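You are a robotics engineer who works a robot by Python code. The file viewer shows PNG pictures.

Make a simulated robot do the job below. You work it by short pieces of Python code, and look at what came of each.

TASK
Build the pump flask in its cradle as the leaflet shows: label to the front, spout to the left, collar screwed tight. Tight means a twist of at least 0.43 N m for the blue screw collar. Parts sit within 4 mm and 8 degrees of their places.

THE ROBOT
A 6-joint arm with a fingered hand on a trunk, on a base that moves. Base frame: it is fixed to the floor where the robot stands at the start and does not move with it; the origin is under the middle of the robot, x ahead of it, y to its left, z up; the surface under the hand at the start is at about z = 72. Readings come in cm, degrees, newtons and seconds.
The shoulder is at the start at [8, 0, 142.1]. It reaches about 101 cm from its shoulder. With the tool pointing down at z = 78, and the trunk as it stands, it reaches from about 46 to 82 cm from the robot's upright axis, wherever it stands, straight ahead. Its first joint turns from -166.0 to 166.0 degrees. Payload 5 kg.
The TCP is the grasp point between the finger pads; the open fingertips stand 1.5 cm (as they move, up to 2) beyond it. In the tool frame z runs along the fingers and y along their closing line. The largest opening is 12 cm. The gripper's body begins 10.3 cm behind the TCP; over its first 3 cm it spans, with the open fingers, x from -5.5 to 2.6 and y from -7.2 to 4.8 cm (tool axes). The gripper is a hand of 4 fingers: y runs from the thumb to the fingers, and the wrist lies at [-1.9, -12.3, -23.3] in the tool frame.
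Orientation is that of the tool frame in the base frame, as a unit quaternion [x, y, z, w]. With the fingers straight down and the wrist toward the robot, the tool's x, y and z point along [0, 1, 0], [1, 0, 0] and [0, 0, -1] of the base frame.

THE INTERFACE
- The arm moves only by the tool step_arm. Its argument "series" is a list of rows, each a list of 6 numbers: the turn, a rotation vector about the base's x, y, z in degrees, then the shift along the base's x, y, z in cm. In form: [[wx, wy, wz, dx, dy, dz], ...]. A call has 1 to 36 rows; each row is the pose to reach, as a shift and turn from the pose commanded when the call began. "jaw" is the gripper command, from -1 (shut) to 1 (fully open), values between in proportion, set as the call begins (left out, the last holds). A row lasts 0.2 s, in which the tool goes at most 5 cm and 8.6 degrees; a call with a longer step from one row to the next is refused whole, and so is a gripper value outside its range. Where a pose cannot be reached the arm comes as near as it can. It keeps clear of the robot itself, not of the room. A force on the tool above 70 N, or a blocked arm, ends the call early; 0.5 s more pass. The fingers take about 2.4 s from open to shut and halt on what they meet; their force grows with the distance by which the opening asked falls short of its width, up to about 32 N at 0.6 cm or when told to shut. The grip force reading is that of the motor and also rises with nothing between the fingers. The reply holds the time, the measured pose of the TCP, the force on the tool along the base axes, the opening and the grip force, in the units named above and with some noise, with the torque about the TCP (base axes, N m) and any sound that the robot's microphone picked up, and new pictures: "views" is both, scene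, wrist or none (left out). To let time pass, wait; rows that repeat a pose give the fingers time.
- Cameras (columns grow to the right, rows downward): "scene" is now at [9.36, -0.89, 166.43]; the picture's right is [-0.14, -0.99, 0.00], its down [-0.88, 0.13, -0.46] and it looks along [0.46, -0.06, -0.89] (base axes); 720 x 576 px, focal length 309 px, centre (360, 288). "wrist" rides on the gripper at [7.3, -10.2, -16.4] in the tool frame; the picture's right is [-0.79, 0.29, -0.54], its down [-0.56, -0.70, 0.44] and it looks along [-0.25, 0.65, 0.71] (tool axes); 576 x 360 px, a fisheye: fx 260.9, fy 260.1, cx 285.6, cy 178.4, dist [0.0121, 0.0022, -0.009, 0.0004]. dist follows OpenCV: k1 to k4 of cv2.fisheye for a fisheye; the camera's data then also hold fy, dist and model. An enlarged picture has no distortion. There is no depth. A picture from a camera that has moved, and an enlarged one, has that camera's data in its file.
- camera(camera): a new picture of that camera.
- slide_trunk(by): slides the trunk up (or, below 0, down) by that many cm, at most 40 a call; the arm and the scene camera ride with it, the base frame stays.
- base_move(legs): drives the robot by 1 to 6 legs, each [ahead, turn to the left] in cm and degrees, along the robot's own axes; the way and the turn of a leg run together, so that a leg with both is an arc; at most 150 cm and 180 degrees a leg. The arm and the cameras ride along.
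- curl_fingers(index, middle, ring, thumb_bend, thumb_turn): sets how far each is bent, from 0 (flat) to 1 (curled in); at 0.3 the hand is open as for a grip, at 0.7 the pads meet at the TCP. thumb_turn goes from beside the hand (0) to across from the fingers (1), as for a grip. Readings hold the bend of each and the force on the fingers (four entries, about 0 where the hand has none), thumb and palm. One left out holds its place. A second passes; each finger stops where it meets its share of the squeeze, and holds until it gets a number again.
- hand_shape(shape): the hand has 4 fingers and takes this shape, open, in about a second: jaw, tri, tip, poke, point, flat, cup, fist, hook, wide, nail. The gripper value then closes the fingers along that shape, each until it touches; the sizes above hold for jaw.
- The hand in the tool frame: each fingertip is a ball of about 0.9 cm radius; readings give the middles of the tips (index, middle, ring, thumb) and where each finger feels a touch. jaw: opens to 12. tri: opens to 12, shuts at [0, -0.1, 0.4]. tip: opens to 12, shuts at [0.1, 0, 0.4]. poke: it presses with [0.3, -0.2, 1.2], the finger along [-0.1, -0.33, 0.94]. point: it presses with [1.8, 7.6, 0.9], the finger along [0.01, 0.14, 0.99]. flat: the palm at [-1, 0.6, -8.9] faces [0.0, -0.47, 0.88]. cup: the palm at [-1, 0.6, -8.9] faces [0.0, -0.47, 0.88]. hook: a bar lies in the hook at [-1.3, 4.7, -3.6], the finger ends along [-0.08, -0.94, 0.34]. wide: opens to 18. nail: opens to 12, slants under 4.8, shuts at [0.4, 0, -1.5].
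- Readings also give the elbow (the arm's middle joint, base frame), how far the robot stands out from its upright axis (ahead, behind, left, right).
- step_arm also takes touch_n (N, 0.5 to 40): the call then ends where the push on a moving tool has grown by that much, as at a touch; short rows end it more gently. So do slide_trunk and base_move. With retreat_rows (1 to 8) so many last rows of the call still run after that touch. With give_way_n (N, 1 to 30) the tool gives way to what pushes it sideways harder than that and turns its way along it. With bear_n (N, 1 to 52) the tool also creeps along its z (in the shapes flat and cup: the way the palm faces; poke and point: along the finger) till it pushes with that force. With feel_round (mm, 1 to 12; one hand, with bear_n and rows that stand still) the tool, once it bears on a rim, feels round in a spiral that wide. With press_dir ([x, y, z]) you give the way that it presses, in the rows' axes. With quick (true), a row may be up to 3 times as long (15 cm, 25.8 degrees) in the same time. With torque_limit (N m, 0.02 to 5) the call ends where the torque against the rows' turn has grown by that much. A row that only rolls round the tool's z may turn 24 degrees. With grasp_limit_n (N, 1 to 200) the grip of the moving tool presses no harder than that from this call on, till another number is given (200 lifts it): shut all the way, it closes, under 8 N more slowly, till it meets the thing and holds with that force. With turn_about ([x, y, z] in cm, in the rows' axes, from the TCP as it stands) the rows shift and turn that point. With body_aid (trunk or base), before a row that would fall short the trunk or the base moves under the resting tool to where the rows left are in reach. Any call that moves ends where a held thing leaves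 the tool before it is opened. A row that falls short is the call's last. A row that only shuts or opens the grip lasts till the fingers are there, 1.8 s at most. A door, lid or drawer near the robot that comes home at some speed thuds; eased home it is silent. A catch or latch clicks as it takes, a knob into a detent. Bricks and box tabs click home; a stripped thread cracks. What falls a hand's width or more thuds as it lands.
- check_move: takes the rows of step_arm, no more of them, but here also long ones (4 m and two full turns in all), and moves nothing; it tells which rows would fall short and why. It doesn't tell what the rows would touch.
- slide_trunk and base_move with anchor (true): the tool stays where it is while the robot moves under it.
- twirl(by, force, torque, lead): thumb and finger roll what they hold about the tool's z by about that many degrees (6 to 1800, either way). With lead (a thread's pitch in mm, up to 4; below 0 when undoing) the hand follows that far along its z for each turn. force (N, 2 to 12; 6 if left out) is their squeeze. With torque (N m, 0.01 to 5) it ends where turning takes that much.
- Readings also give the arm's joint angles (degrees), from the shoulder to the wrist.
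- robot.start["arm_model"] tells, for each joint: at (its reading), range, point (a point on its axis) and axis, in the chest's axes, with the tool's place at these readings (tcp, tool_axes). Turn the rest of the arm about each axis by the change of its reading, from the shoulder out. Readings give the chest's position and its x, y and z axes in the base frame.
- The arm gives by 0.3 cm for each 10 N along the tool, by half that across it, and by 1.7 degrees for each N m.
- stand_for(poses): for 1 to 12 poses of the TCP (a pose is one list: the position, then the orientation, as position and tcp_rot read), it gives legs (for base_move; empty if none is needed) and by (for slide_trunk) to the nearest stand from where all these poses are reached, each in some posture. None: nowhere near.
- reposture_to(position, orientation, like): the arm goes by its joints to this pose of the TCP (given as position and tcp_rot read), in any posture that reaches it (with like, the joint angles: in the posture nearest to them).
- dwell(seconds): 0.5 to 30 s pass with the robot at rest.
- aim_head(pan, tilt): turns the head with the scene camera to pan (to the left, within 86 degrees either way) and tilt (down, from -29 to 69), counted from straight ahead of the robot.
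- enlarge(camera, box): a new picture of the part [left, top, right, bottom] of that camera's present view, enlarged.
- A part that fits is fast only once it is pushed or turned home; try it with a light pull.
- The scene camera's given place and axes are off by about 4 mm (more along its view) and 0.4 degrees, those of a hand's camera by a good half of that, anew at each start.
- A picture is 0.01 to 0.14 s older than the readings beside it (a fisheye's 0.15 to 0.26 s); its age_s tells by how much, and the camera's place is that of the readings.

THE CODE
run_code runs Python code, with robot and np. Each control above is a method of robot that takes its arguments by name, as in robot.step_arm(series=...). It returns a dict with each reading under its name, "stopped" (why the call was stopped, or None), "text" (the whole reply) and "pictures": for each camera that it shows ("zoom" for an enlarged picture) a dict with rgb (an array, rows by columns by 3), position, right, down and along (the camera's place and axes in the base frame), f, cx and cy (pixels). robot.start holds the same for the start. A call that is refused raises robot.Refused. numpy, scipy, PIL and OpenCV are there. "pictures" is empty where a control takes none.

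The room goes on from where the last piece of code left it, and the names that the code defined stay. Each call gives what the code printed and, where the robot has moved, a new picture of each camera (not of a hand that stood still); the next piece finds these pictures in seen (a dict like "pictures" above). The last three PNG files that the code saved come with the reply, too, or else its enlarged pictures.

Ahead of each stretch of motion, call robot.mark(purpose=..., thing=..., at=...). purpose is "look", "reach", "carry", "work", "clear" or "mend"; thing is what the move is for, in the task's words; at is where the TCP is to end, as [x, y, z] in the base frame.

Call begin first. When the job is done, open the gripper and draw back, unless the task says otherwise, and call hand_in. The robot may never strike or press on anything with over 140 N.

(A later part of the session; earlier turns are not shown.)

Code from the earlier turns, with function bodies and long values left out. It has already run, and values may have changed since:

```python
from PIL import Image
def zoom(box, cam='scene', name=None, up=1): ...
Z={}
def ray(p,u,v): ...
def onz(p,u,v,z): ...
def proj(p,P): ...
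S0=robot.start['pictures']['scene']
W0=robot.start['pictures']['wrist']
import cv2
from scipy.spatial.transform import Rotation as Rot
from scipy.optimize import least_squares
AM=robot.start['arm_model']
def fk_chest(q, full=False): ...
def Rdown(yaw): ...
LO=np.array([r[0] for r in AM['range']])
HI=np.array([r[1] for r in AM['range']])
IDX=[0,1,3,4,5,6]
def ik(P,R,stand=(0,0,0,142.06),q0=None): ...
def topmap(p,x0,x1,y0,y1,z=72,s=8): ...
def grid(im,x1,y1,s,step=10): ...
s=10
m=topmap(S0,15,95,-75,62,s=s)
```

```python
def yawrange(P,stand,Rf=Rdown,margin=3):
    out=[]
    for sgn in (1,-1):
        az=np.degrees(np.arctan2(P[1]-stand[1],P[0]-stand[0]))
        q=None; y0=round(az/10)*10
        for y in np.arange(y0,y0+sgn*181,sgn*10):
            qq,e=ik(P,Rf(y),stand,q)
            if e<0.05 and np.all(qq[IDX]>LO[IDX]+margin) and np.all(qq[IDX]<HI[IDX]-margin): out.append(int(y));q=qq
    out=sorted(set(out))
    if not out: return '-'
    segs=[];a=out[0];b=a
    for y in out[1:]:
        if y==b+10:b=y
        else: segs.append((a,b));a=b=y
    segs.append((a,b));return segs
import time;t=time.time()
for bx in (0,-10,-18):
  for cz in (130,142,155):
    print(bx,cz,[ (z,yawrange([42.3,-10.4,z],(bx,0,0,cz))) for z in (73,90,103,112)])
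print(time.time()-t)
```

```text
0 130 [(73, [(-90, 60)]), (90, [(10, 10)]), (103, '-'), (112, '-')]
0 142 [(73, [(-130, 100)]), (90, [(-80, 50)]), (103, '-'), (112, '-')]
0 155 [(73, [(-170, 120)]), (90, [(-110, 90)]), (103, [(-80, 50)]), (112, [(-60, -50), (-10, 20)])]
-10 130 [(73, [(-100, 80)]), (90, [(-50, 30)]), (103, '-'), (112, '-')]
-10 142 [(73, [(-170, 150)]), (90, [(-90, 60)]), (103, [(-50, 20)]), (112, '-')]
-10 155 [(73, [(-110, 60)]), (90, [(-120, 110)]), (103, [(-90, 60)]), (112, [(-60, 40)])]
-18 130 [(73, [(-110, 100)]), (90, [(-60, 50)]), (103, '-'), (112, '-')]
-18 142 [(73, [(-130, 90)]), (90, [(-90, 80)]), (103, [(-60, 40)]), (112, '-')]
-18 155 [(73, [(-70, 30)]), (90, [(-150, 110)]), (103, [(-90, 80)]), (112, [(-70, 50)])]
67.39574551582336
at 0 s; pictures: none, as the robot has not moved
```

```python
def rotm(a,deg):
    a=np.asarray(a,float);a=a/np.linalg.norm(a);t=np.radians(deg);K=np.array([[0,-a[2],a[1]],[a[2],0,-a[0]],[-a[1],a[0],0]])
    return np.eye(3)+np.sin(t)*K+(1-np.cos(t))*K@K
AX=[np.array(a,float) for a in AM['axis']];PT=[np.array(a,float) for a in AM['point']];AT=np.array(AM['at'])
R0=np.array(AM['tool_axes']).T;WR_T=R0.T@(PT[5]-np.array(AM['tcp']))
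SH=PT[1]
def _rz(p): d=p-SH; return np.array([np.hypot(d[0],d[1]),d[2]])
E0=_rz(PT[3]);W0_=_rz(PT[5]);L1=np.linalg.norm(E0);L2=np.linalg.norm(W0_-E0)
a10=np.arctan2(E0[1],E0[0]);a20=np.arctan2(*(W0_-E0)[::-1]);az0=np.arctan2(PT[5][1]-SH[1],PT[5][0]-SH[0])
def ang(a,u,v):
    u=u-a*(a@u);v=v-a*(a@v);return np.degrees(np.arctan2(a@np.cross(u,v),u@v))
def wrap(x): return (x+180)%360-180
def ika(P,R,stand):
    bx,by,bh,cz=stand
    Rb=rotm([0,0,1],bh);Pc=Rb.T@(np.array(P,float)-[bx,by,cz]);Rc=Rb.T@R
    W=Pc+Rc@WR_T;w=_rz(W);D=np.linalg.norm(w)
    if D>L1+L2-0.05 or D<10: return None
    az=np.arctan2(W[1]-SH[1],W[0]-SH[0])
    b=np.arccos((L1**2+D**2-L2**2)/(2*L1*D));a1=np.arctan2(w[1],w[0])-b
    e=L1*np.array([np.cos(a1),np.sin(a1)]);a2=np.arctan2(*(w-e)[::-1])
    d=np.zeros(7);d[0]=-np.degrees(az-az0);d[1]=np.degrees(a1-a10);d[3]=np.degrees(a2-a20)-d[1]
    R3=rotm(AX[0],d[0])@rotm(AX[1],d[1])@rotm(AX[3],d[3])
    Rw=R3.T@Rc@R0.T
    a4,a5,a6=[x/np.linalg.norm(x) for x in AX[4:]]
    t=Rw@a6
    q5=-np.degrees(np.arccos(np.clip(a4@t,-1,1)));d[5]=q5-AT[5]
    m=rotm(a5,d[5])@a6;d[4]=ang(a4,m,t)
    R6=(rotm(a4,d[4])@rotm(a5,d[5])).T@Rw
    d[6]=ang(a6,a5,R6@a5)
    q=wrap(AT+d)
    elb=SH+np.array([e[0]*np.cos(az),e[0]*np.sin(az),e[1]])
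    o=np.array([bx,by,cz])
    return dict(q=q,elbow=Rb@elb+o,wrist=Rb@W+o,D=D,margin=min(np.min((q-LO)[IDX]),np.min((HI-q)[IDX])))
r=ika([50,-10,80],Rdown(40),(0,0,0,142));print(r, fk_chest(r['q'])[:3,3], np.abs(fk_chest(r['q'])[:3,:3]-Rdown(40)).max())
def yawrange(P,stand,Rf=Rdown,margin=3):
    out=[y for y in range(-180,181,10) if (lambda r: r is not None and r['margin']>margin)(ika(P,Rf(y),stand))]
    if not out: return '-'
    segs=[];a=out[0];b=a
    for y in out[1:]:
        if y==b+10:b=y
        else: segs.append((a,b));a=b=y
    segs.append((a,b));return segs
parts=dict(base=(41.8,39,73),pad=(27.7,32.5,73),shell=(64,40,88),liner=(77,-39,90),white=(37.2,21.3,73),orange=(80,-23.3,73),shoulder=(40,-41,80),green=(66,-22.5,73),plug=(38.5,-27,74),tube=(76.5,-48.5,92),spout=(28,8.5,75),upper=(59.5,-35.5,77),valve=(29.7,40.3,73),bellows=(63,-58.5,75),spring=(63,-48.5,74),button=(45,7.5,73),collar=(44,-58.5,73),handle=(78,-58,85),cap1=(29.3,.5,73),cap2=(56.7,-50.3,73))
for n,P in parts.items():
    print(n,[ (st,yawrange(P,st)) for st in [(0,0,0,142),(0,0,0,128),(-10,0,0,142),(-10,0,0,125)]])
```

```text
{'q': array([ 29.80356219,   1.36923027,   0.        ,  98.30947579,
        34.47958022, -85.95156978, -68.04435664]), 'elbow': array([ 12.19465566,  -2.41774883, 101.40253374]), 'wrist': array([ 41.8315323 , -19.38897331, 103.299356  ]), 'D': np.float64(54.948229031342606), 'margin': np.float64(29.048430216517474)} [ 49.99596577  -9.99978651 -62.00692702] 2.4290970780775916e-06
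base [((0, 0, 0, 142), [(-80, 160)]), ((0, 0, 0, 128), [(-40, 150)]), ((-10, 0, 0, 142), [(-50, 120)]), ((-10, 0, 0, 125), [(-50, 170)])]
pad [((0, 0, 0, 142), [(-180, -170), (-60, 180)]), ((0, 0, 0, 128), [(-10, 130)]), ((-10, 0, 0, 142), [(-180, -150), (-110, 180)]), ((-10, 0, 0, 125), [(-20, 120)])]
shell [((0, 0, 0, 142), [(-50, 100)]), ((0, 0, 0, 128), [(-70, 130)]), ((-10, 0, 0, 142), [(-10, 60)]), ((-10, 0, 0, 125), [(-40, 90)])]
liner [((0, 0, 0, 142), [(-70, -10)]), ((0, 0, 0, 128), [(-90, 20)]), ((-10, 0, 0, 142), '-'), ((-10, 0, 0, 125), '-')]
white [((0, 0, 0, 142), [(-80, 160)]), ((0, 0, 0, 128), [(-40, 110)]), ((-10, 0, 0, 142), [(-180, -170), (-130, 180)]), ((-10, 0, 0, 125), [(-40, 100)])]
orange [((0, 0, 0, 142), '-'), ((0, 0, 0, 128), [(-70, 20)]), ((-10, 0, 0, 142), '-'), ((-10, 0, 0, 125), '-')]
shoulder [((0, 0, 0, 142), [(-170, 100), (150, 150)]), ((0, 0, 0, 128), [(-120, 20)]), ((-10, 0, 0, 142), [(-160, 50)]), ((-10, 0, 0, 125), [(-120, 40)])]
green [((0, 0, 0, 142), [(-100, 40)]), ((0, 0, 0, 128), [(-140, 80)]), ((-10, 0, 0, 142), [(-30, -20)]), ((-10, 0, 0, 125), [(-100, 40)])]
plug [((0, 0, 0, 142), [(-160, 90)]), ((0, 0, 0, 128), [(-110, 30)]), ((-10, 0, 0, 142), [(-180, 110), (170, 180)]), ((-10, 0, 0, 125), [(-110, 50)])]
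tube [((0, 0, 0, 142), '-'), ((0, 0, 0, 128), [(-70, -20)]), ((-10, 0, 0, 142), '-'), ((-10, 0, 0, 125), '-')]
spout [((0, 0, 0, 142), [(-70, 120)]), ((0, 0, 0, 128), [(-40, 80)]), ((-10, 0, 0, 142), [(-80, 120)]), ((-10, 0, 0, 125), [(-40, 70)])]
upper [((0, 0, 0, 142), [(-120, 40)]), ((0, 0, 0, 128), [(-160, 70)]), ((-10, 0, 0, 142), [(-80, 0)]), ((-10, 0, 0, 125), [(-120, 40)])]
valve [((0, 0, 0, 142), [(-180, -140), (-100, 180)]), ((0, 0, 0, 128), [(-20, 150)]), ((-10, 0, 0, 142), [(-80, 160)]), ((-10, 0, 0, 125), [(-30, 140)])]
bellows [((0, 0, 0, 142), '-'), ((0, 0, 0, 128), [(-70, -40)]), ((-10, 0, 0, 142), '-'), ((-10, 0, 0, 125), '-')]
spring [((0, 0, 0, 142), '-'), ((0, 0, 0, 128), [(-110, 10)]), ((-10, 0, 0, 142), '-'), ((-10, 0, 0, 125), [(-60, -30)])]
button [((0, 0, 0, 142), [(-100, 140)]), ((0, 0, 0, 128), [(-60, 90)]), ((-10, 0, 0, 142), [(-150, 160)]), ((-10, 0, 0, 125), [(-70, 90)])]
collar [((0, 0, 0, 142), [(-100, -30)]), ((0, 0, 0, 128), [(-140, 10)]), ((-10, 0, 0, 142), '-'), ((-10, 0, 0, 125), [(-120, 0)])]
handle [((0, 0, 0, 142), '-'), ((0, 0, 0, 128), '-'), ((-10, 0, 0, 142), '-'), ((-10, 0, 0, 125), '-')]
cap1 [((0, 0, 0, 142), [(-100, 110)]), ((0, 0, 0, 128), [(-60, 60)]), ((-10, 0, 0, 142), [(-110, 110)]), ((-10, 0, 0, 125), [(-60, 60)])]
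cap2 [((0, 0, 0, 142), [(-80, -30)]), ((0, 0, 0, 128), [(-130, 20)]), ((-10, 0, 0, 142), '-'), ((-10, 0, 0, 125), [(-90, -10)])]
at 0 s; pictures: none, as the robot has not moved
```

```python
robot.mark(purpose='look',thing='cradle and parts on the table',at=[55.02,22.24,96.58])
r=robot.aim_head(pan=-8,tilt=38)
print(r['text'])
S1=r['pictures']['scene'];print({a:b for a,b in S1.items() if a!='rgb'})
```

```text
clock: 1.3
position: [55.02, 22.24, 96.58]
tcp_rot: [0.707, 0.707, 0.0, 0.0]
ft_force: [-0.3, 0.2, 1.0]
ft_torque: [-0.03, 0.01, -0.01]
gripper_width: 11.94
gripper_force: 0.1
shape: jaw
bend: [0.3, 0.3, 0.3, 0.3, 0.97]
finger forces: [0.0, 0.1, 0.0, 0.0, 0.0, 0.0]
fingertips: [[0.78, 6.85, 0.39], [-1.38, 6.81, 0.48], [-3.58, 6.87, 0.03], [-0.01, -6.89, 0.19]]
joint angles: [-30.3, 9.9, 0.0, 116.7, -17.7, -93.4, 23.9]
elbow: [17.24, 5.62, 102.68]
trunk travel left (down, up): [-70.0, 14.0]
robot x, y, heading: [0.01, 0.02, 0.1]
stands out: [64.4, 29.6, 33.8, 33.8]
chest position: [-0.03, -0.01, 142.06]
chest axes: [[1.0, 0.0, 0.0], [0.0, 1.0, -0.0001], [0.0, 0.0001, 1.0]]
head pan, tilt: [-8.1, 38.0]
{'position': array([ 11.65,  -1.22, 169.74]), 'right': array([-1.409e-01, -9.900e-01,  1.000e-04]), 'down': array([-0.6097,  0.0867, -0.7878]), 'along': array([ 0.78  , -0.111 , -0.6159]), 'f': 308.7, 'cx': 360.0, 'cy': 288.0, 'age_s': 0.056}
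at 1 s; pictures: scene, wrist
```

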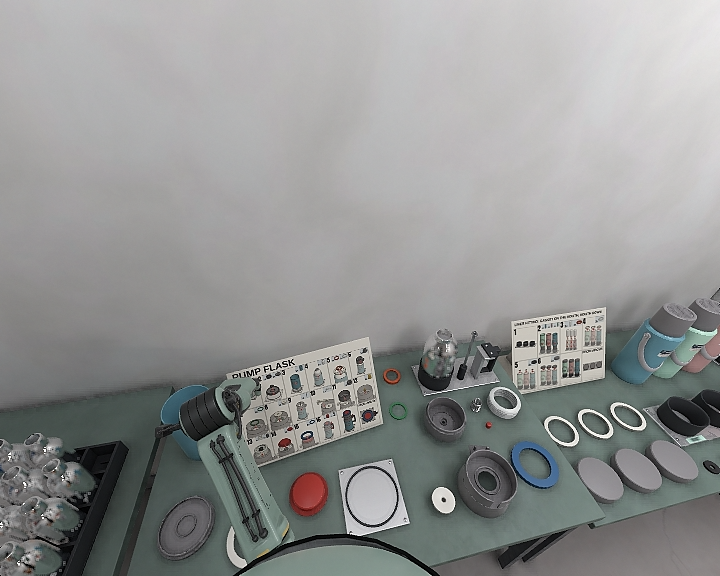

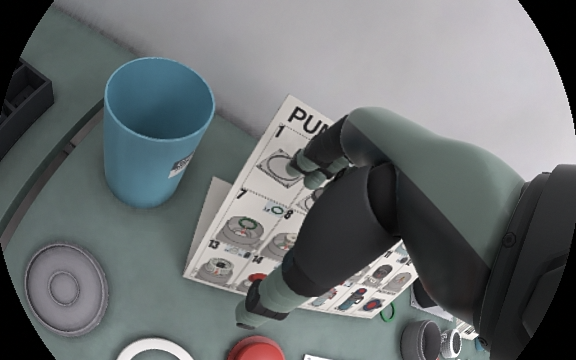

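```python
Z['cr']=zoom([320,450,440,546],name='a.png',up=1.6)
Z['base']=zoom([130,478,250,574],name='b.png',up=1.6)
Z['shell']=zoom([90,45,240,215],cam='wrist',name='c.png',up=1.8)
```

```text
at 1 s; pictures: a.png, b.png, c.png
```

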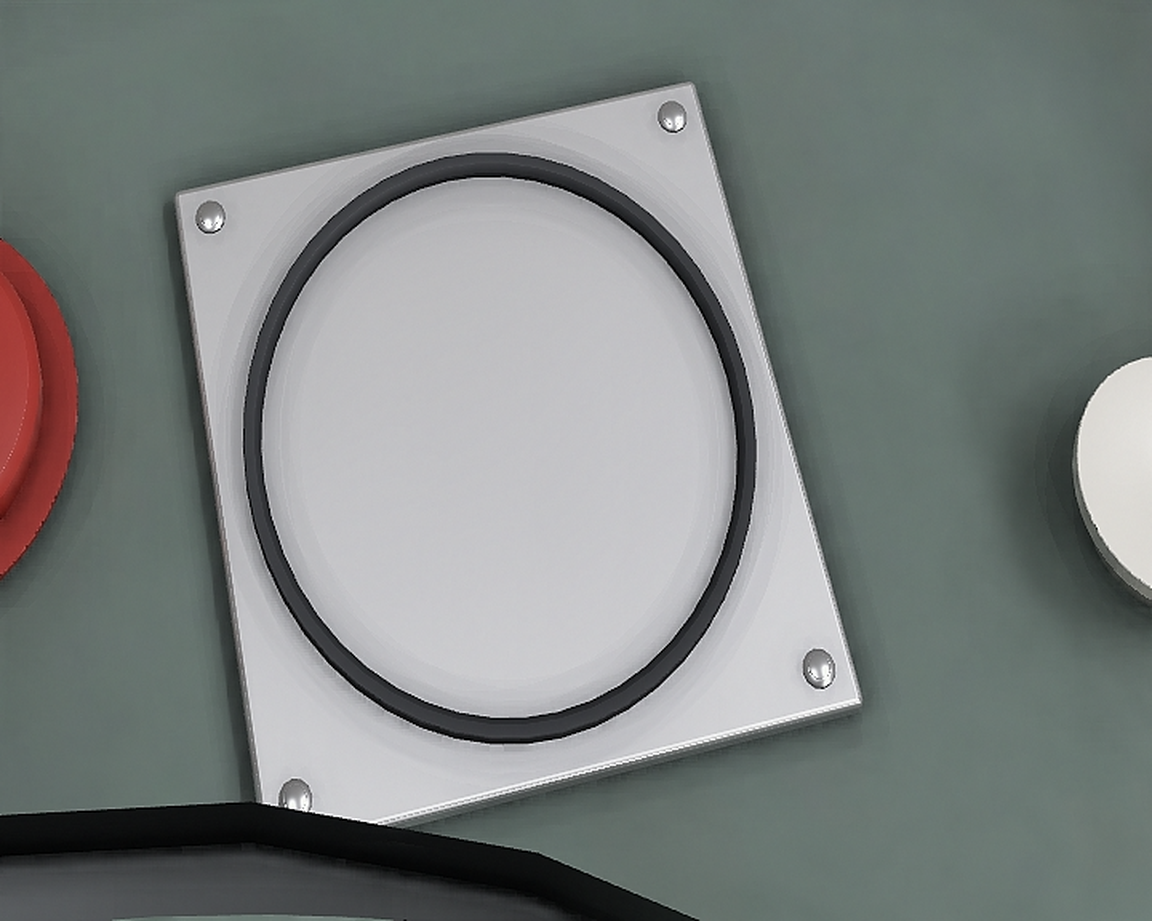

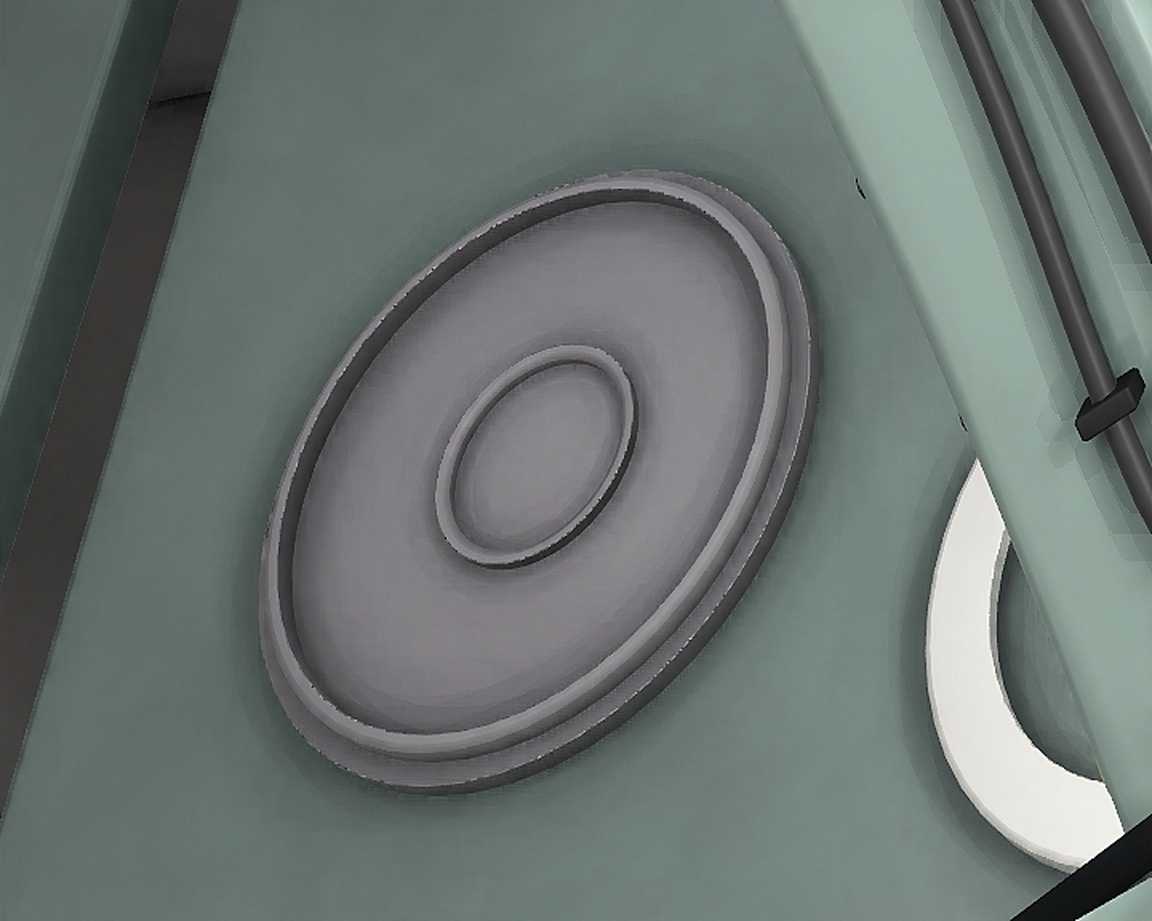

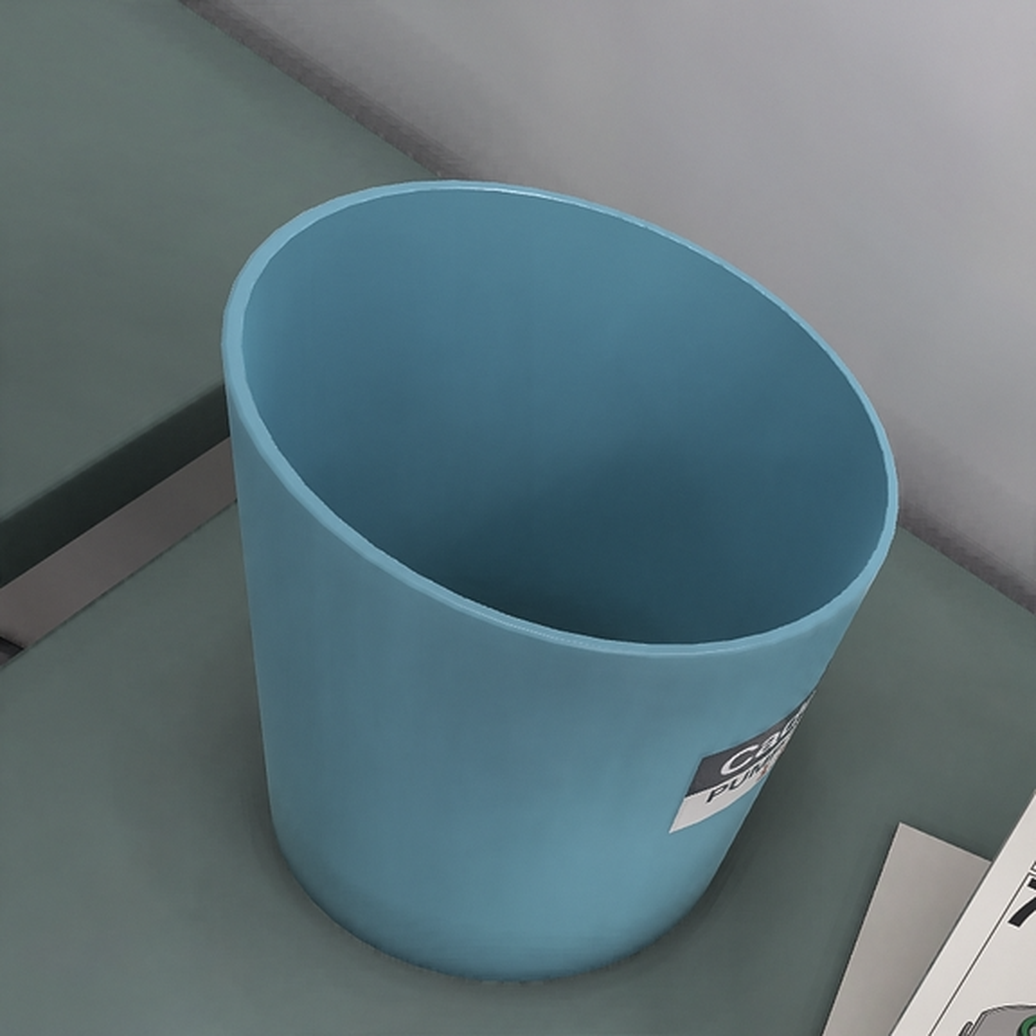

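```python
Z['sh']=zoom([420,432,540,528],name='a.png',up=1.6)
Z['wbase']=zoom([15,232,125,345],cam='wrist',name='b.png',up=1.8)
Z['rings']=zoom([370,350,490,446],name='c.png',up=1.6)
```

```text
at 1 s; pictures: a.png, b.png, c.png
```

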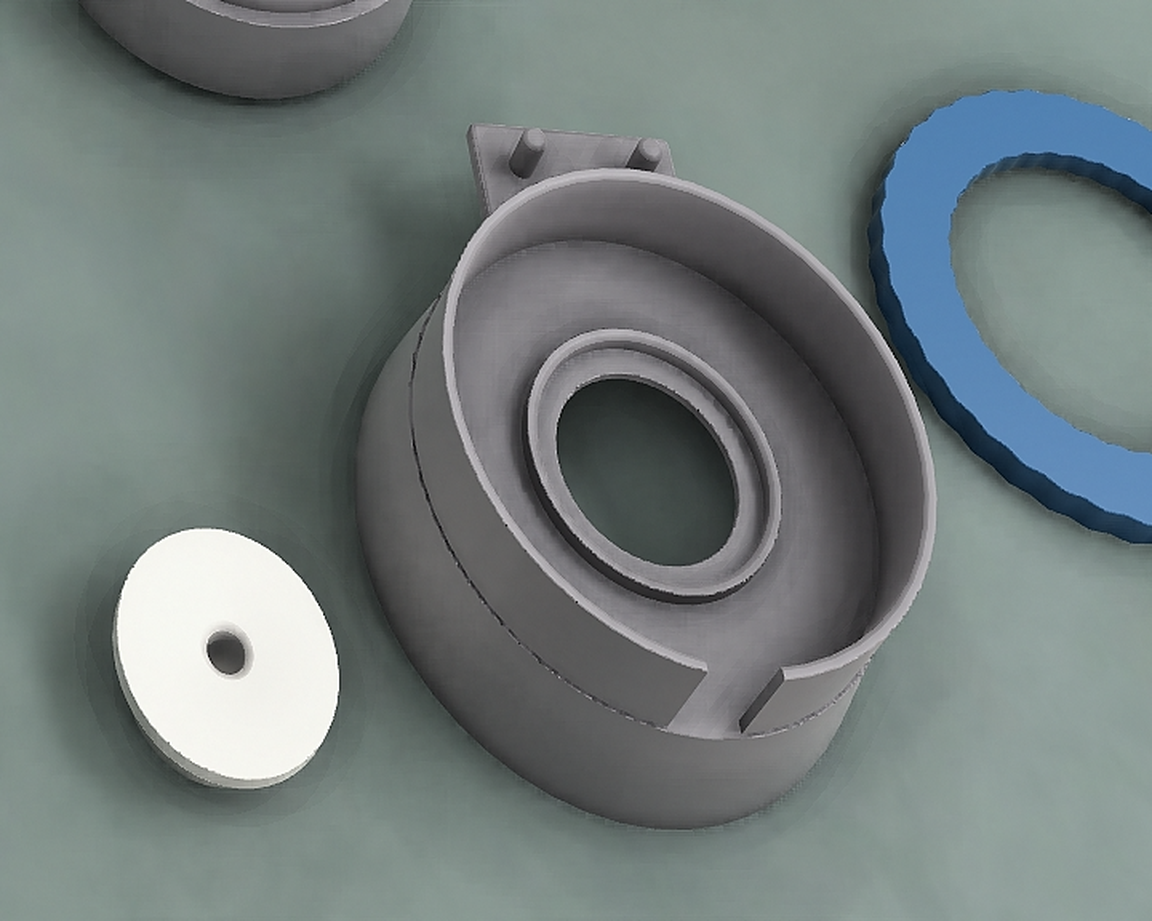

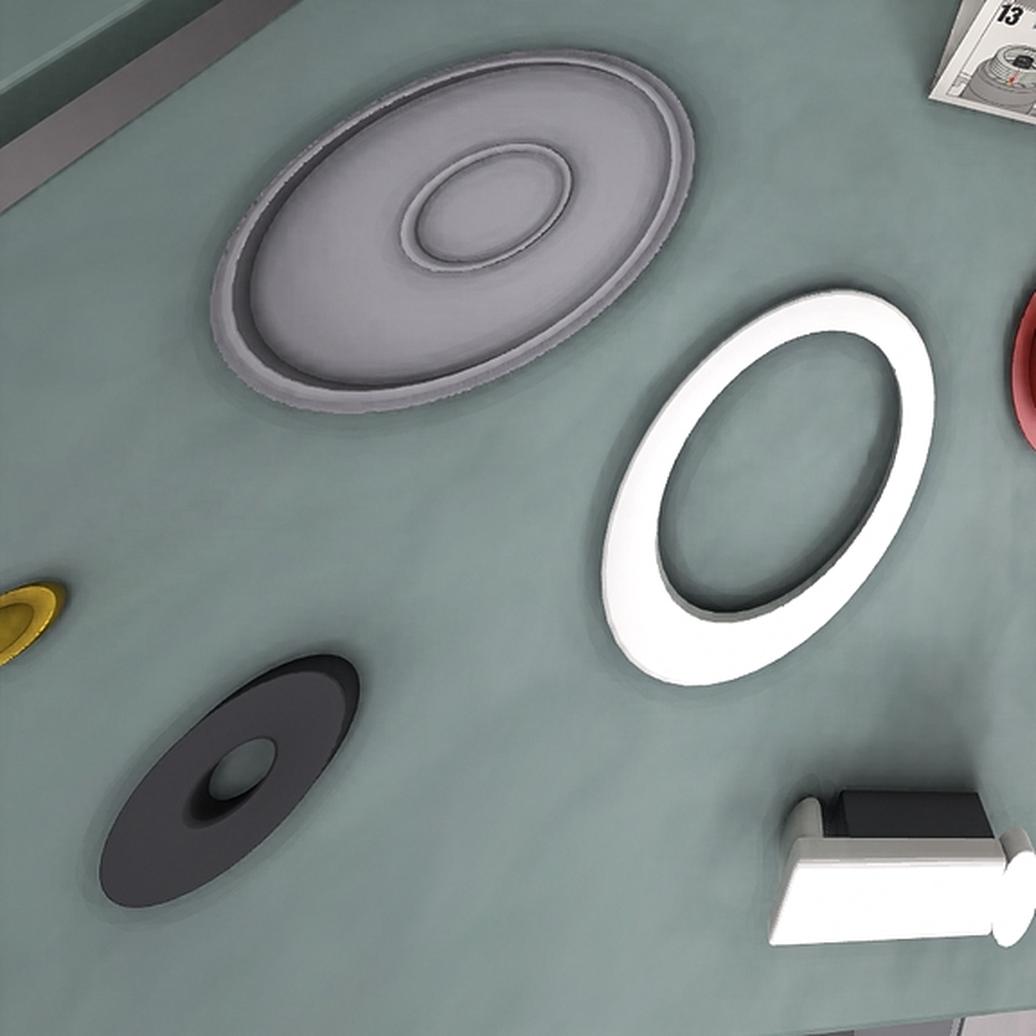

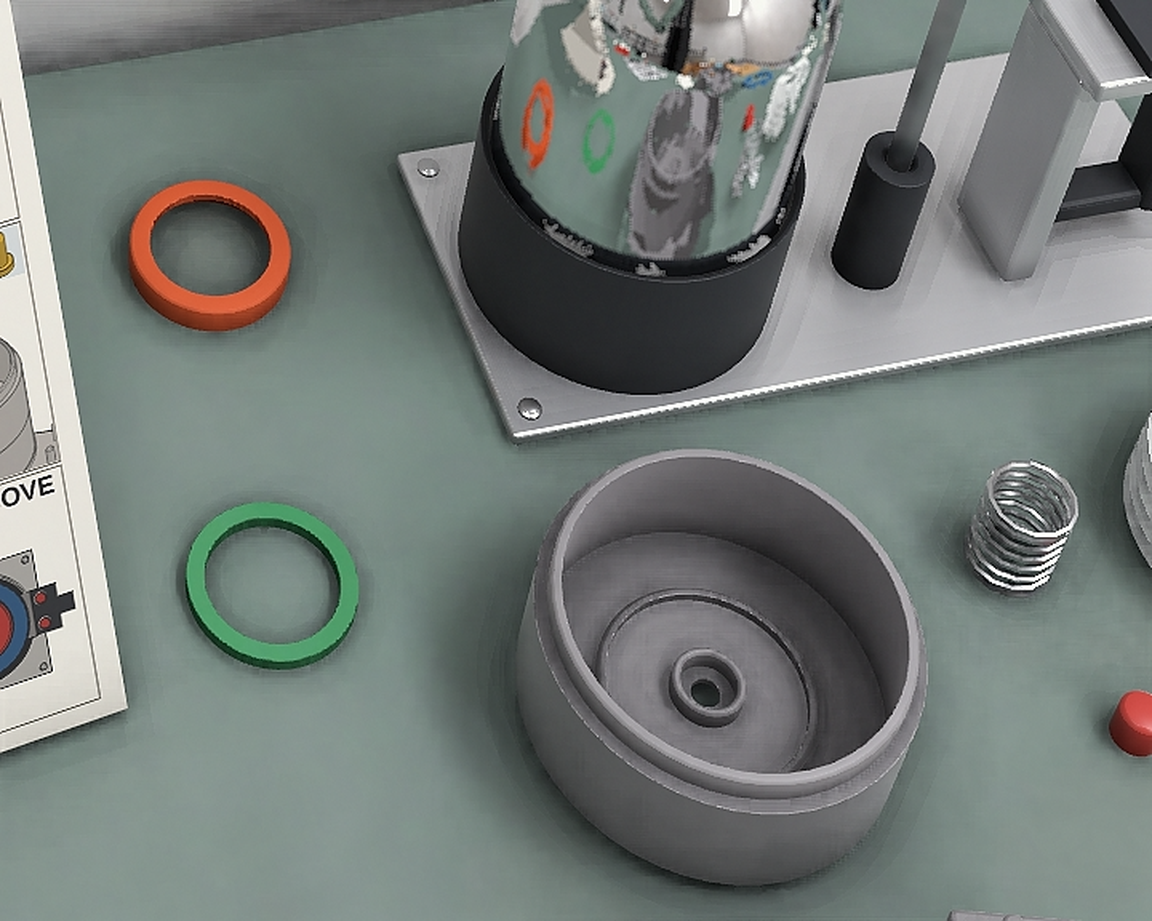

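```python
from scipy.ndimage import map_coordinates, gaussian_filter, gaussian_filter1d
CAL={'scene':np.zeros(6),'wrist':np.zeros(6)}
def camname(p):
    return p.get('cam') or ('scene' if (abs(p['right'][2])<0.01 and p['position'][2]>125) else 'wrist')
def cal(p,C=None):
    c=(CAL if C is None else C)[camname(p)]
    R=np.c_[p['right'],p['down'],p['along']];U,_,Vt=np.linalg.svd(R);R=U@Vt
    R2=R@Rot.from_rotvec(np.radians(c[3:])).as_matrix()
    q=dict(p);q['position']=p['position']+R@c[:3];q['right'],q['down'],q['along']=R2.T;q['cam']=camname(p)
    return q
def rays(p,uv):
    uv=np.atleast_2d(np.asarray(uv,float))
    x=(uv[:,0]-p['cx'])/p['f']; y=(uv[:,1]-p['cy'])/p.get('fy',p['f']);z=np.ones_like(x)
    if p.get('model')=='fisheye':
        rd=np.hypot(x,y); k=p['dist']; th=rd.copy()
        for _ in range(15): th=rd/(1+k[0]*th**2+k[1]*th**4+k[2]*th**6+k[3]*th**8)
        s=np.sin(th)/np.maximum(rd,1e-9);x=x*s;y=y*s;z=np.cos(th)
    d=np.outer(x,p['right'])+np.outer(y,p['down'])+np.outer(z,p['along'])
    return d/np.linalg.norm(d,axis=1)[:,None]
def plane(p,uv,z):
    d=rays(p,uv);return p['position']+d*((z-p['position'][2])/d[:,2])[:,None]
def bp(p,uv,z,up=1): return plane(cal(p),np.array(uv,float)/up,z)
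def tri(obs):
    A=np.zeros((3,3));b=np.zeros(3);L=[]
    for p,uv in obs:
        p=cal(p);d=rays(p,uv)[0];M=np.eye(3)-np.outer(d,d);A+=M;b+=M@p['position'];L.append((M,p['position']))
    X=np.linalg.solve(A,b);return X,[round(float(np.linalg.norm(M@(X-o))),3) for M,o in L]
def circ(c,r,a=None):
    a=np.radians(np.arange(0,360,3) if a is None else np.asarray(a));return np.c_[c[0]+r*np.cos(a),c[1]+r*np.sin(a),np.full(len(a),c[2])]
def samp(p,uv):
    if '_f' not in p: p['_f']=gaussian_filter(p['rgb'].astype(np.float32),(0.7,0.7,0))
    return np.stack([map_coordinates(p['_f'][:,:,k],[uv[:,1]-0.5,uv[:,0]-0.5],order=1,cval=np.nan) for k in range(3)],-1)
def edges(p,c,r,angs=(0,360),w=0.3,pol=0,thr=4,step=2,chan=None):
    pc=cal(p);out=[]
    A=np.concatenate([np.arange(a,b,step) for a,b in (angs if isinstance(angs[0],(tuple,list)) else [angs])])
    for a in A:
        e=np.array([np.cos(np.radians(a)),np.sin(np.radians(a)),0])
        u0,u1=proj(pc,[np.array(c)+(r-w)*e,np.array(c)+(r+w)*e]);n=int(np.clip(np.linalg.norm(u1-u0)*3,9,400))
        uv=u0+(u1-u0)*np.linspace(0,1,n)[:,None];I=samp(p,uv)
        if np.isnan(I).any(): continue
        G=np.gradient(gaussian_filter1d(I,1.5,axis=0,mode='nearest'),axis=0)/(np.linalg.norm(u1-u0)/(n-1))
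        if chan is not None: g=G@np.array(chan,float)
        else: g=np.linalg.norm(G,axis=1)/1.73 if pol==0 else pol*G.mean(1)
        i=int(np.argmax(g))
        if i<1 or i>n-2 or g[i]<thr: continue
        den=g[i-1]-2*g[i]+g[i+1];t=i+(0.5*(g[i-1]-g[i+1])/den if den<0 else 0)
        out.append(u0+(u1-u0)*t/(n-1))
    return np.array(out).reshape(-1,2)
def fitc(obs,c,r,fixz=True,fixr=False,fs=0.02):
    obs=[(cal(p),uv) for p,uv in obs if len(uv)]
    def un(x):
        x=list(x);cc=np.array([x.pop(0),x.pop(0),c[2] if fixz else x.pop(0)]);return cc,(r if fixr else x.pop(0))
    def f(x):
        cc,rr=un(x);return np.concatenate([np.linalg.norm((plane(p,uv,cc[2])-cc)[:,:2],axis=1)-rr for p,uv in obs])
    x0=list(c[:2])+([] if fixz else [c[2]])+([] if fixr else [r])
    s=least_squares(f,x0,loss='soft_l1',f_scale=fs);s=least_squares(f,s.x,loss='cauchy',f_scale=fs)
    cc,rr=un(s.x);return cc,rr,s.fun
def findc(p,c,r,angs=(0,360),ws=(0.5,0.2,0.1),pol=0,thr=3,fixr=False,chan=None,name='',quiet=False):
    c=np.array(c,float)
    for w in ws:
        uv=edges(p,c,r,angs,w,pol,thr,chan=chan);c,r,res=fitc([(p,uv)],c,r,fixr=fixr)
    ok=np.abs(res)<0.04
    if not quiet: print(name,'c',c.round(3),'r',round(r,3),'n',ok.sum(),'/',len(res),'rms',res[ok].std().round(3))
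    return c,r,uv[ok]
def show(p,name,circles=(),pts=(),uvs=(),up=1.6,lines=()):
    im=cv2.resize(p['rgb'],None,fx=up,fy=up,interpolation=cv2.INTER_CUBIC);pc=cal(p)
    cols=[(255,0,0),(255,255,0),(0,255,255),(255,0,255),(0,255,0),(0,0,255)]
    for i,(c,r) in enumerate(circles):
        for u in proj(pc,circ(c,r))*up:
            if np.all(np.abs(u)<5000): cv2.circle(im,(int(u[0]),int(u[1])),1,cols[i%6],-1)
    for P in pts:
        u=proj(pc,P)[0]*up
        if np.all(np.abs(u)<5000): cv2.drawMarker(im,(int(u[0]),int(u[1])),(255,0,255),cv2.MARKER_CROSS,12,1)
    for L in lines:
        u=proj(pc,L)*up;cv2.polylines(im,[np.clip(u,-5000,5000).astype(np.int32)],False,(255,255,0),1)
    for uv in uvs:
        for u in uv*up: cv2.circle(im,(int(u[0]),int(u[1])),1,(0,255,0),-1)
    Image.fromarray(im).save(name)
def rect(p,c,half,name=None,s=None):
    s=s or 450/half
    im=topmap(cal(p),c[0]-half,c[0]+half,c[1]-half,c[1]+half,z=c[2],s=s)
    if name: Image.fromarray(im).save(name)
    return im
# quick triangulations
print('rivet far-left',tri([(Z['cr'],np.array([210,217])/1.6),(Z['h'],np.array([435,813])/2)]))
print('rivet far-right',tri([(Z['cr'],np.array([672,117])/1.6),(Z['h'],np.array([654,890])/2)]))
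print('rivet near-left',tri([(Z['cr'],np.array([296,797])/1.6),(Z['g'],np.array([1050,812])/2)]))
print('leaf BR',tri([(Z['rings'],np.array([126,708])/1.6),(Z['h'],np.array([665,631])/2)]))
def fit_pts(p,pts,z,up):
    P=bp(p,pts,z,up);A=np.c_[2*P[:,:2],np.ones(len(P))];s=np.linalg.lstsq(A,(P[:,:2]**2).sum(1),rcond=None)[0]
    return np.r_[s[:2],z],np.sqrt(s[2]+s[0]**2+s[1]**2)
print('base scene',fit_pts(Z['base'],[(650,170),(812,350),(430,788),(260,600),(700,628)],72.5,1.6))
print('base wrist',fit_pts(Z['wbase'],[(560,51),(695,150),(350,413),(210,310),(560,342)],72.5,1.8))
print('cradle inner',fit_pts(Z['cr'],[(490,177),(737,450),(510,718),(262,440)],72.7,1.6),fit_pts(Z['cr'],[(490,153),(756,450),(510,743),(243,440)],72.7,1.6))
print('shell bottom',fit_pts(Z['shell'],[(280,860),(350,935),(520,981),(640,950),(695,900)],72,1.8))
for z in (88,90,92): print('shell top',fit_pts(Z['shell'],[(222,340),(450,180),(700,245),(898,495),(670,657),(400,588)],z,1.8))
```

```text
rivet far-left (array([49.06963259, -1.27486795, 73.41713477]), [0.119, 0.119])
rivet far-right (array([ 49.93581597, -15.58240067,  73.36382653]), [0.088, 0.088])
rivet near-left (array([34.86080941, -2.16336669, 73.42676968]), [0.098, 0.098])
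leaf BR (array([ 61.94486201, -15.98448417,  73.07361816]), [0.056, 0.056])
base scene (array([42.64790046, 39.50325238, 72.5       ]), np.float64(6.746885648508941))
base wrist (array([41.81805019, 38.86931981, 72.5       ]), np.float64(6.724720925652199))
cradle inner (array([42.6983086 , -8.97275423, 72.7       ]), np.float64(6.76382985464526)) (array([42.76729554, -8.98274226, 72.7       ]), np.float64(7.343543143177143))
shell bottom (array([64.79926167, 39.49268739, 72.        ]), np.float64(6.586613329136358))
shell top (array([67.40652731, 40.7218474 , 88.        ]), np.float64(7.496290251178798))
shell top (array([65.61555763, 39.83450518, 90.        ]), np.float64(6.8944202992573365))
shell top (array([63.82458796, 38.94716295, 92.        ]), np.float64(6.292550347335697))
at 1 s; pictures: none, as the robot has not moved
```

```python
def vview(p,P,half,name=None,n=1000):
    # virtual pinhole aimed at P, world z up
    pc=cal(p);a=np.array(P,float)-pc['position'];D=np.linalg.norm(a);a/=D
    r=np.cross(a,[0,0,1.]);r/=np.linalg.norm(r);d=np.cross(a,r);f=n/2*D/half
    U,V=np.meshgrid(np.arange(n)+0.5,np.arange(n)+0.5)
    X=pc['position']+a+np.outer((U.ravel()-n/2)/f,r)+np.outer((V.ravel()-n/2)/f,d)
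    uv=proj(pc,X).astype(np.float32)
    im=cv2.remap(p['rgb'],uv[:,0].reshape(n,n)-0.5,uv[:,1].reshape(n,n)-0.5,cv2.INTER_CUBIC)
    if name: Image.fromarray(im).save(name)
    def conv(pts):
        pts=np.atleast_2d(np.array(pts,float));return proj(pc,pc['position']+a+np.outer((pts[:,0]-n/2)/f,r)+np.outer((pts[:,1]-n/2)/f,d))
    print('vview px/cm',round(n/2/half,2),'angle from vertical',round(np.degrees(np.arccos(-a[2])),1),'dist',round(D,1))
    return conv
cv_=vview(Z['base'],[42.65,39.5,72.5],7,'a.png')
cv2_=vview(Z['wbase'],[41.8,38.87,72.5],7.5,'b.png')
Z['wthumb']=zoom([225,270,305,340],cam='wrist',name='c.png',up=1.5)
```

```text
vview px/cm 71.43 angle from vertical 27.8 dist 109.9
vview px/cm 66.67 angle from vertical 13.6 dist 41.6
at 1 s; pictures: a.png, b.png, c.png
```

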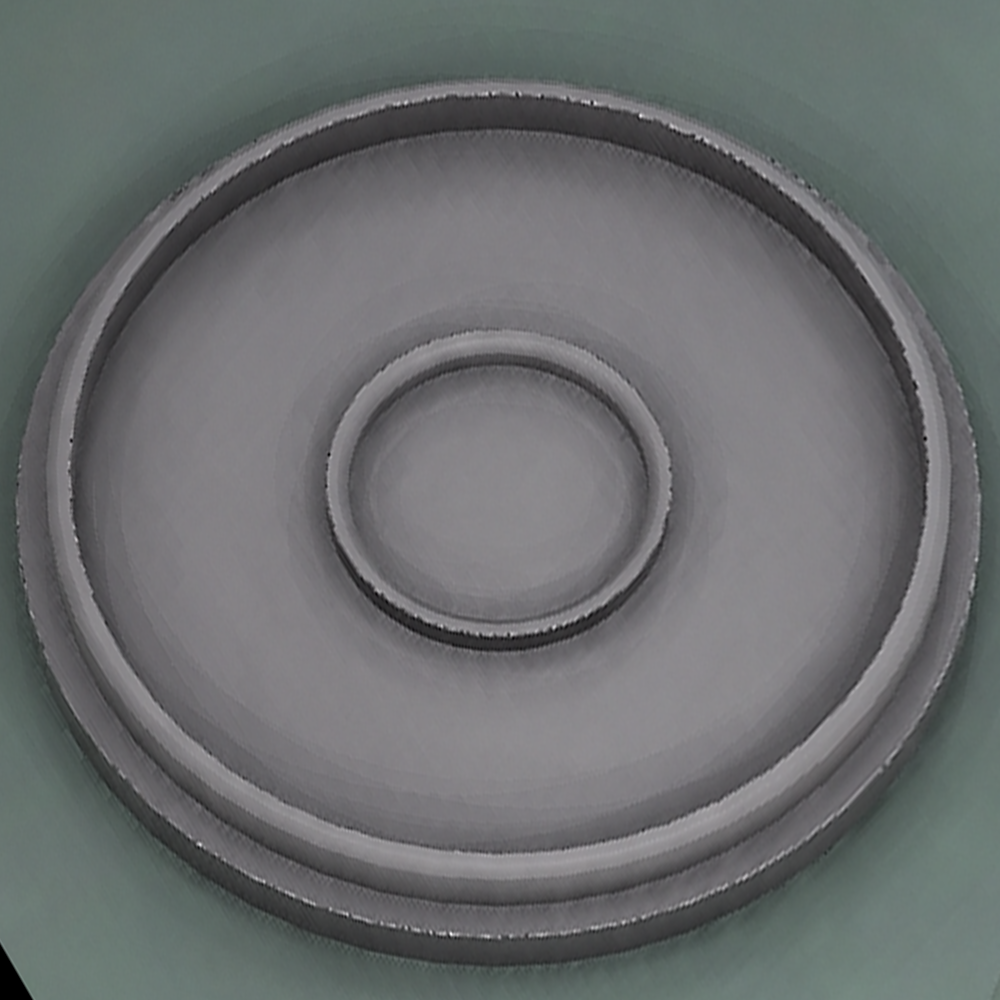

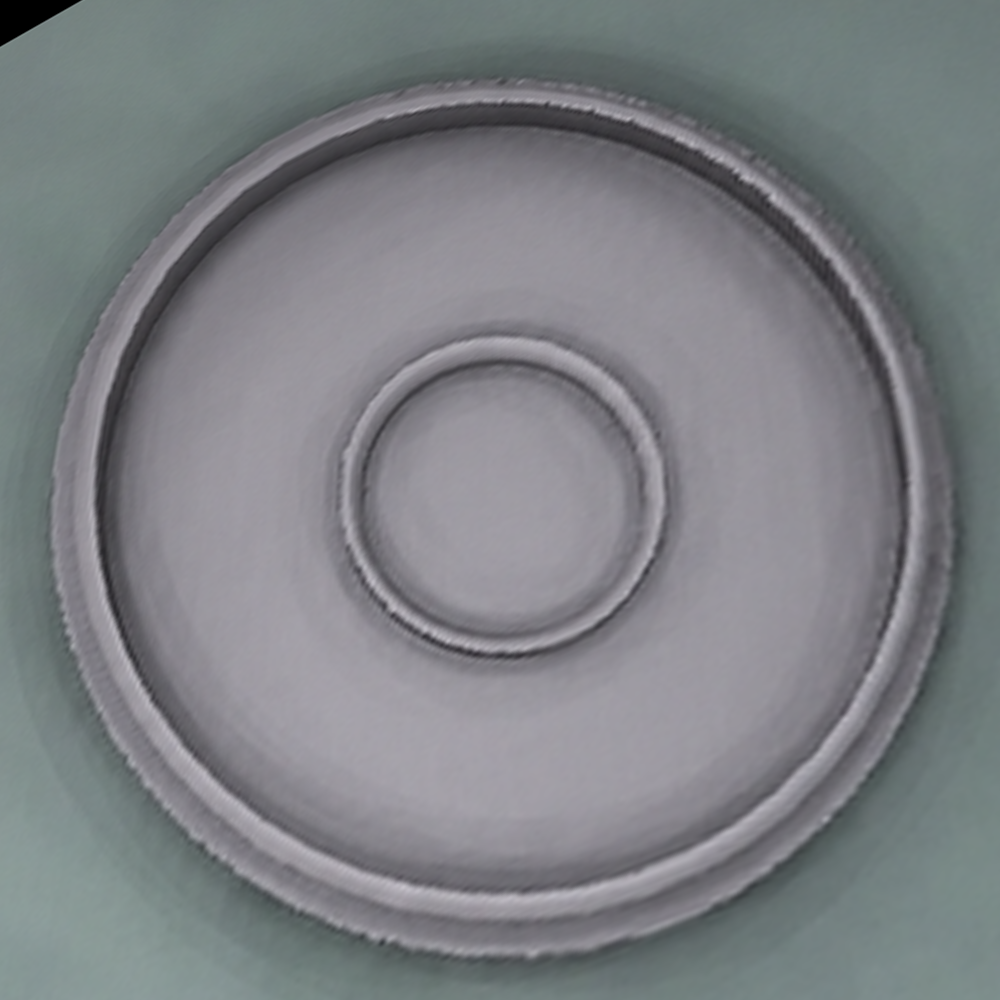

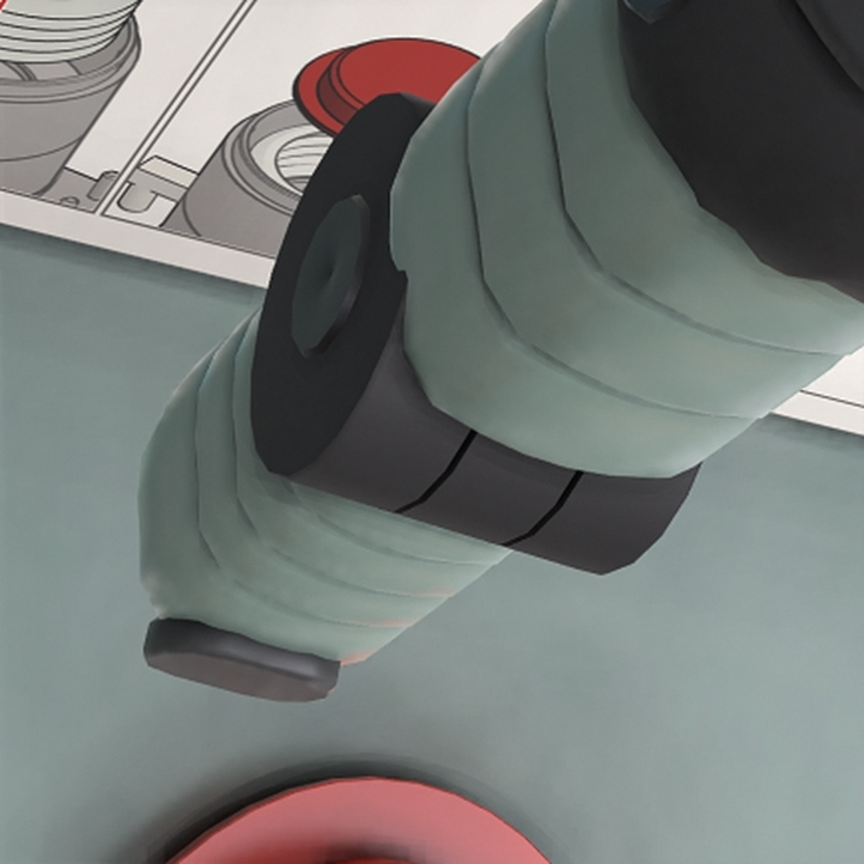

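```python
from scipy.interpolate import CubicSpline
from scipy.spatial.transform import Slerp
LAST={'r':r if False else None}
ST={}
def note(r):
    if 'position' in r: ST.clear();ST.update({k:v for k,v in r.items() if k!='pictures'})
    return r
note(robot.start)
def pos(): return np.array(ST['position'],float)
def rot(): return Rot.from_quat(ST['tcp_rot']).as_matrix()
def yaw_of(R): M=R@Rdown(0).T;return np.degrees(np.arctan2(M[1,0],M[0,0]))
def stand(): a=ST['robot x, y, heading'];return (a[0],a[1],a[2],ST['chest position'][2])
def brief(r=None,tips=False):
    r=r or ST;R=Rot.from_quat(r['tcp_rot']).as_matrix()
    print(f"t{r['clock']} p{r['position']} yaw{yaw_of(R):.1f} zax{np.degrees(R[:2,2]).round(1)} F{r['ft_force']} T{r['ft_torque']} w{r['gripper_width']} gf{r['gripper_force']} ff{r['finger forces']} stop={r['stopped']}")
    if tips: print('   tips',r['fingertips'],'bend',r['bend'])
    known=('clock','position','tcp_rot','ft_force','ft_torque','gripper_width','gripper_force','shape','bend','finger forces','fingertips','joint angles','elbow','trunk travel','robot x','stands out','chest','head pan')
    for l in r['text'].split('\n'):
        if l.strip() and not l.startswith(known): print('   >',l)
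def path(wps,v=4.0,w=7.0,blend=4.0,P0=None,Rs=None):
    # wps: list of (P,R); rounded corners, eased ends
    P0=pos() if P0 is None else np.array(P0,float);Rs=rot() if Rs is None else Rs
    Ps=[P0]+[np.array(p,float) for p,_ in wps];Rr=[Rs]
    for _,R in wps: Rr.append(Rr[-1] if R is None else (Rdown(R) if np.isscalar(R) else R))
    L=[max(np.linalg.norm(Ps[i+1]-Ps[i])/v,np.degrees(Rot.from_matrix(Rr[i+1]@Rr[i].T).magnitude())/w,1e-3) for i in range(len(wps))]
    S=np.r_[0,np.cumsum(L)];sl=Slerp(S,Rot.from_matrix(Rr));Ps=np.array(Ps)
    lin=lambda s: np.array([np.interp(s,S,Ps[:,k]) for k in range(3)])
    def P(s):
        for i in range(1,len(S)-1):
            b=min(blend/v,L[i-1]/2,L[i]/2)
            if abs(s-S[i])<b:
                t=(s-S[i]+b)/(2*b);return (1-t)**2*lin(S[i]-b)+2*t*(1-t)*Ps[i]+t*t*lin(S[i]+b)
        return lin(s)
    n=int(np.ceil(S[-1]))+ (2 if S[-1]>2 else (1 if S[-1]>0.5 else 0))
    st=np.ones(n)
    if n>=5: st[0]=0.45;st[-1]=0.3;st[-2]=0.7;st[1]=0.85
    elif n>=3: st[0]=0.6;st[-1]=0.5
    s=np.minimum(np.cumsum(st)/st.sum()*S[-1],S[-1])
    return [(P(x),sl(x).as_matrix()) for x in s]
def rows_of(poses,P0=None,Rs=None):
    P0=pos() if P0 is None else P0;Rs=rot() if Rs is None else Rs
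    return [list(map(float,np.r_[np.degrees(Rot.from_matrix(R@Rs.T).as_rotvec()),P-P0].round(4))) for P,R in poses]
OBST={'shell':('cyl',64.8,39.5,6.7,91.2),'liner':('cyl',77,-39,6,93),'tube':('cyl',76.5,-48.5,1.2,96),'handle':('cyl',78,-58,5,89),'shoulder':('cyl',39.5,-40,8,82),'upper':('cyl',59,-35,6.7,79),'bellows':('cyl',62,-57,5,76),'spout':('cyl',28,8.5,6,76)}
LEAF=None
def clear_pt(P,rad,skip=()):
    best=(P[2]-72-rad if P[0]>22-rad else 99,'table')
    for n,o in OBST.items():
        if n in skip: continue
        dh=np.hypot(P[0]-o[1],P[1]-o[2])-o[3];dz=P[2]-o[4]
        d=(np.hypot(max(dh,0),max(dz,0)) if (dh>0 or dz>0) else max(dh,dz))-rad
        if d<best[0]: best=(d,n)
    if LEAF is not None:
        d=np.min(np.linalg.norm(LEAF-P,axis=1))-rad
        if d<best[0]: best=(d,'leaflet')
    return best
def check(poses,st=None,skip=(),verbose=True):
    st=st or stand();wm=(999,);wc=(999,);wh=(999,)
    for i,(P,R) in enumerate(poses):
        k=ika(P,R,st)
        if k is None:
            if verbose: print('row',i,'unreachable',P.round(1))
            return False
        if k['margin']<wm[0]: wm=(round(k['margin'],1),i,k['q'].round(0).tolist())
        sp=[(k['elbow']+(k['wrist']-k['elbow'])*t+np.array([0,0,0]),6.5 if t<0.3 else 5.5,'fore') for t in np.linspace(0,1,7)]
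        sp+=[(P+R@np.array(a),b,n) for a,b,n in [((7.3,-10.2,-16.4),3,'cam'),((-1.5,-6,-15),5,'hand'),((-1.5,-1,-11),4.5,'palm')]]
        for c,rad,n in sp:
            d,o=clear_pt(c,rad,skip)
            if d<wc[0]: wc=(round(d,1),i,n,o)
        for a in [(0.8,7,0.4),(-3.6,7,0),(0,-7,0.2),(0.8,7,-4),(-3.6,7,-4),(0,-7,-4)]:
            d,o=clear_pt(P+R@np.array(a),1.1,skip)
            if d<wh[0] and o!='table': wh=(round(d,1),i,o)
    if verbose: print('n',len(poses),'joint margin',wm,'arm clear',wc,'open-finger clear',wh)
    return wm[0]>1.5 and wc[0]>0.5
def run(poses,**kw):
    out=None
    for i in range(0,len(poses),36):
        out=note(robot.step_arm(series=rows_of(poses[i:i+36]),**kw));kw.pop('jaw',None)
        if out['stopped']: break
    return out
def go(wps,v=4.0,w=7.0,blend=4.0,skip=(),force=False,**kw):
    ps=path(wps,v,w,blend)
    if not check(ps,skip=skip) and not force: raise RuntimeError('check failed')
    r=run(ps,**kw);brief(r);return r
def jawv(wd,mx=12): return float(np.clip(2*wd/mx-1,-1,1))
def snap(cam,P,half):
    base=robot.camera(camera=cam)['pictures'][cam];base['cam']=cam;pc=cal(base)
    P=np.array(P,float);a=P-pc['position'];a/=np.linalg.norm(a);e1=np.cross(a,[0.01,0,1]);e1/=np.linalg.norm(e1);e2=np.cross(a,e1)
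    uv=proj(pc,[P+half*(np.cos(t)*e1+np.sin(t)*e2) for t in np.linspace(0,6.28,16)])
    H,W=base['rgb'].shape[:2];lo=np.clip(uv.min(0),0,[W-12,H-12]);hi=np.clip(uv.max(0),lo+12,[W,H])
    p=robot.enlarge(camera=cam,box=[int(lo[0]),int(lo[1]),int(np.ceil(hi[0])),int(np.ceil(hi[1]))])['pictures']['zoom'];p['cam']=cam
    return p
# leaflet corners
Z['leafS']=zoom([220,330,395,470],name='a.png',up=1.6)
Z['leafW']=zoom([175,175,285,300],cam='wrist',name='b.png',up=1.6)
Z['leafW2']=zoom([290,240,420,345],cam='wrist',name='c.png',up=1.6)
print(tri([(Z['leafS'],proj(Z['leafS'],onz(S0,229,224,90))[0]),(Z['i'],np.array([412,278])/2)]))
```

```text
(array([70.44286171, 27.73256136, 97.24493644]), [0.241, 0.241])
at 1 s; pictures: a.png, b.png, c.png
```

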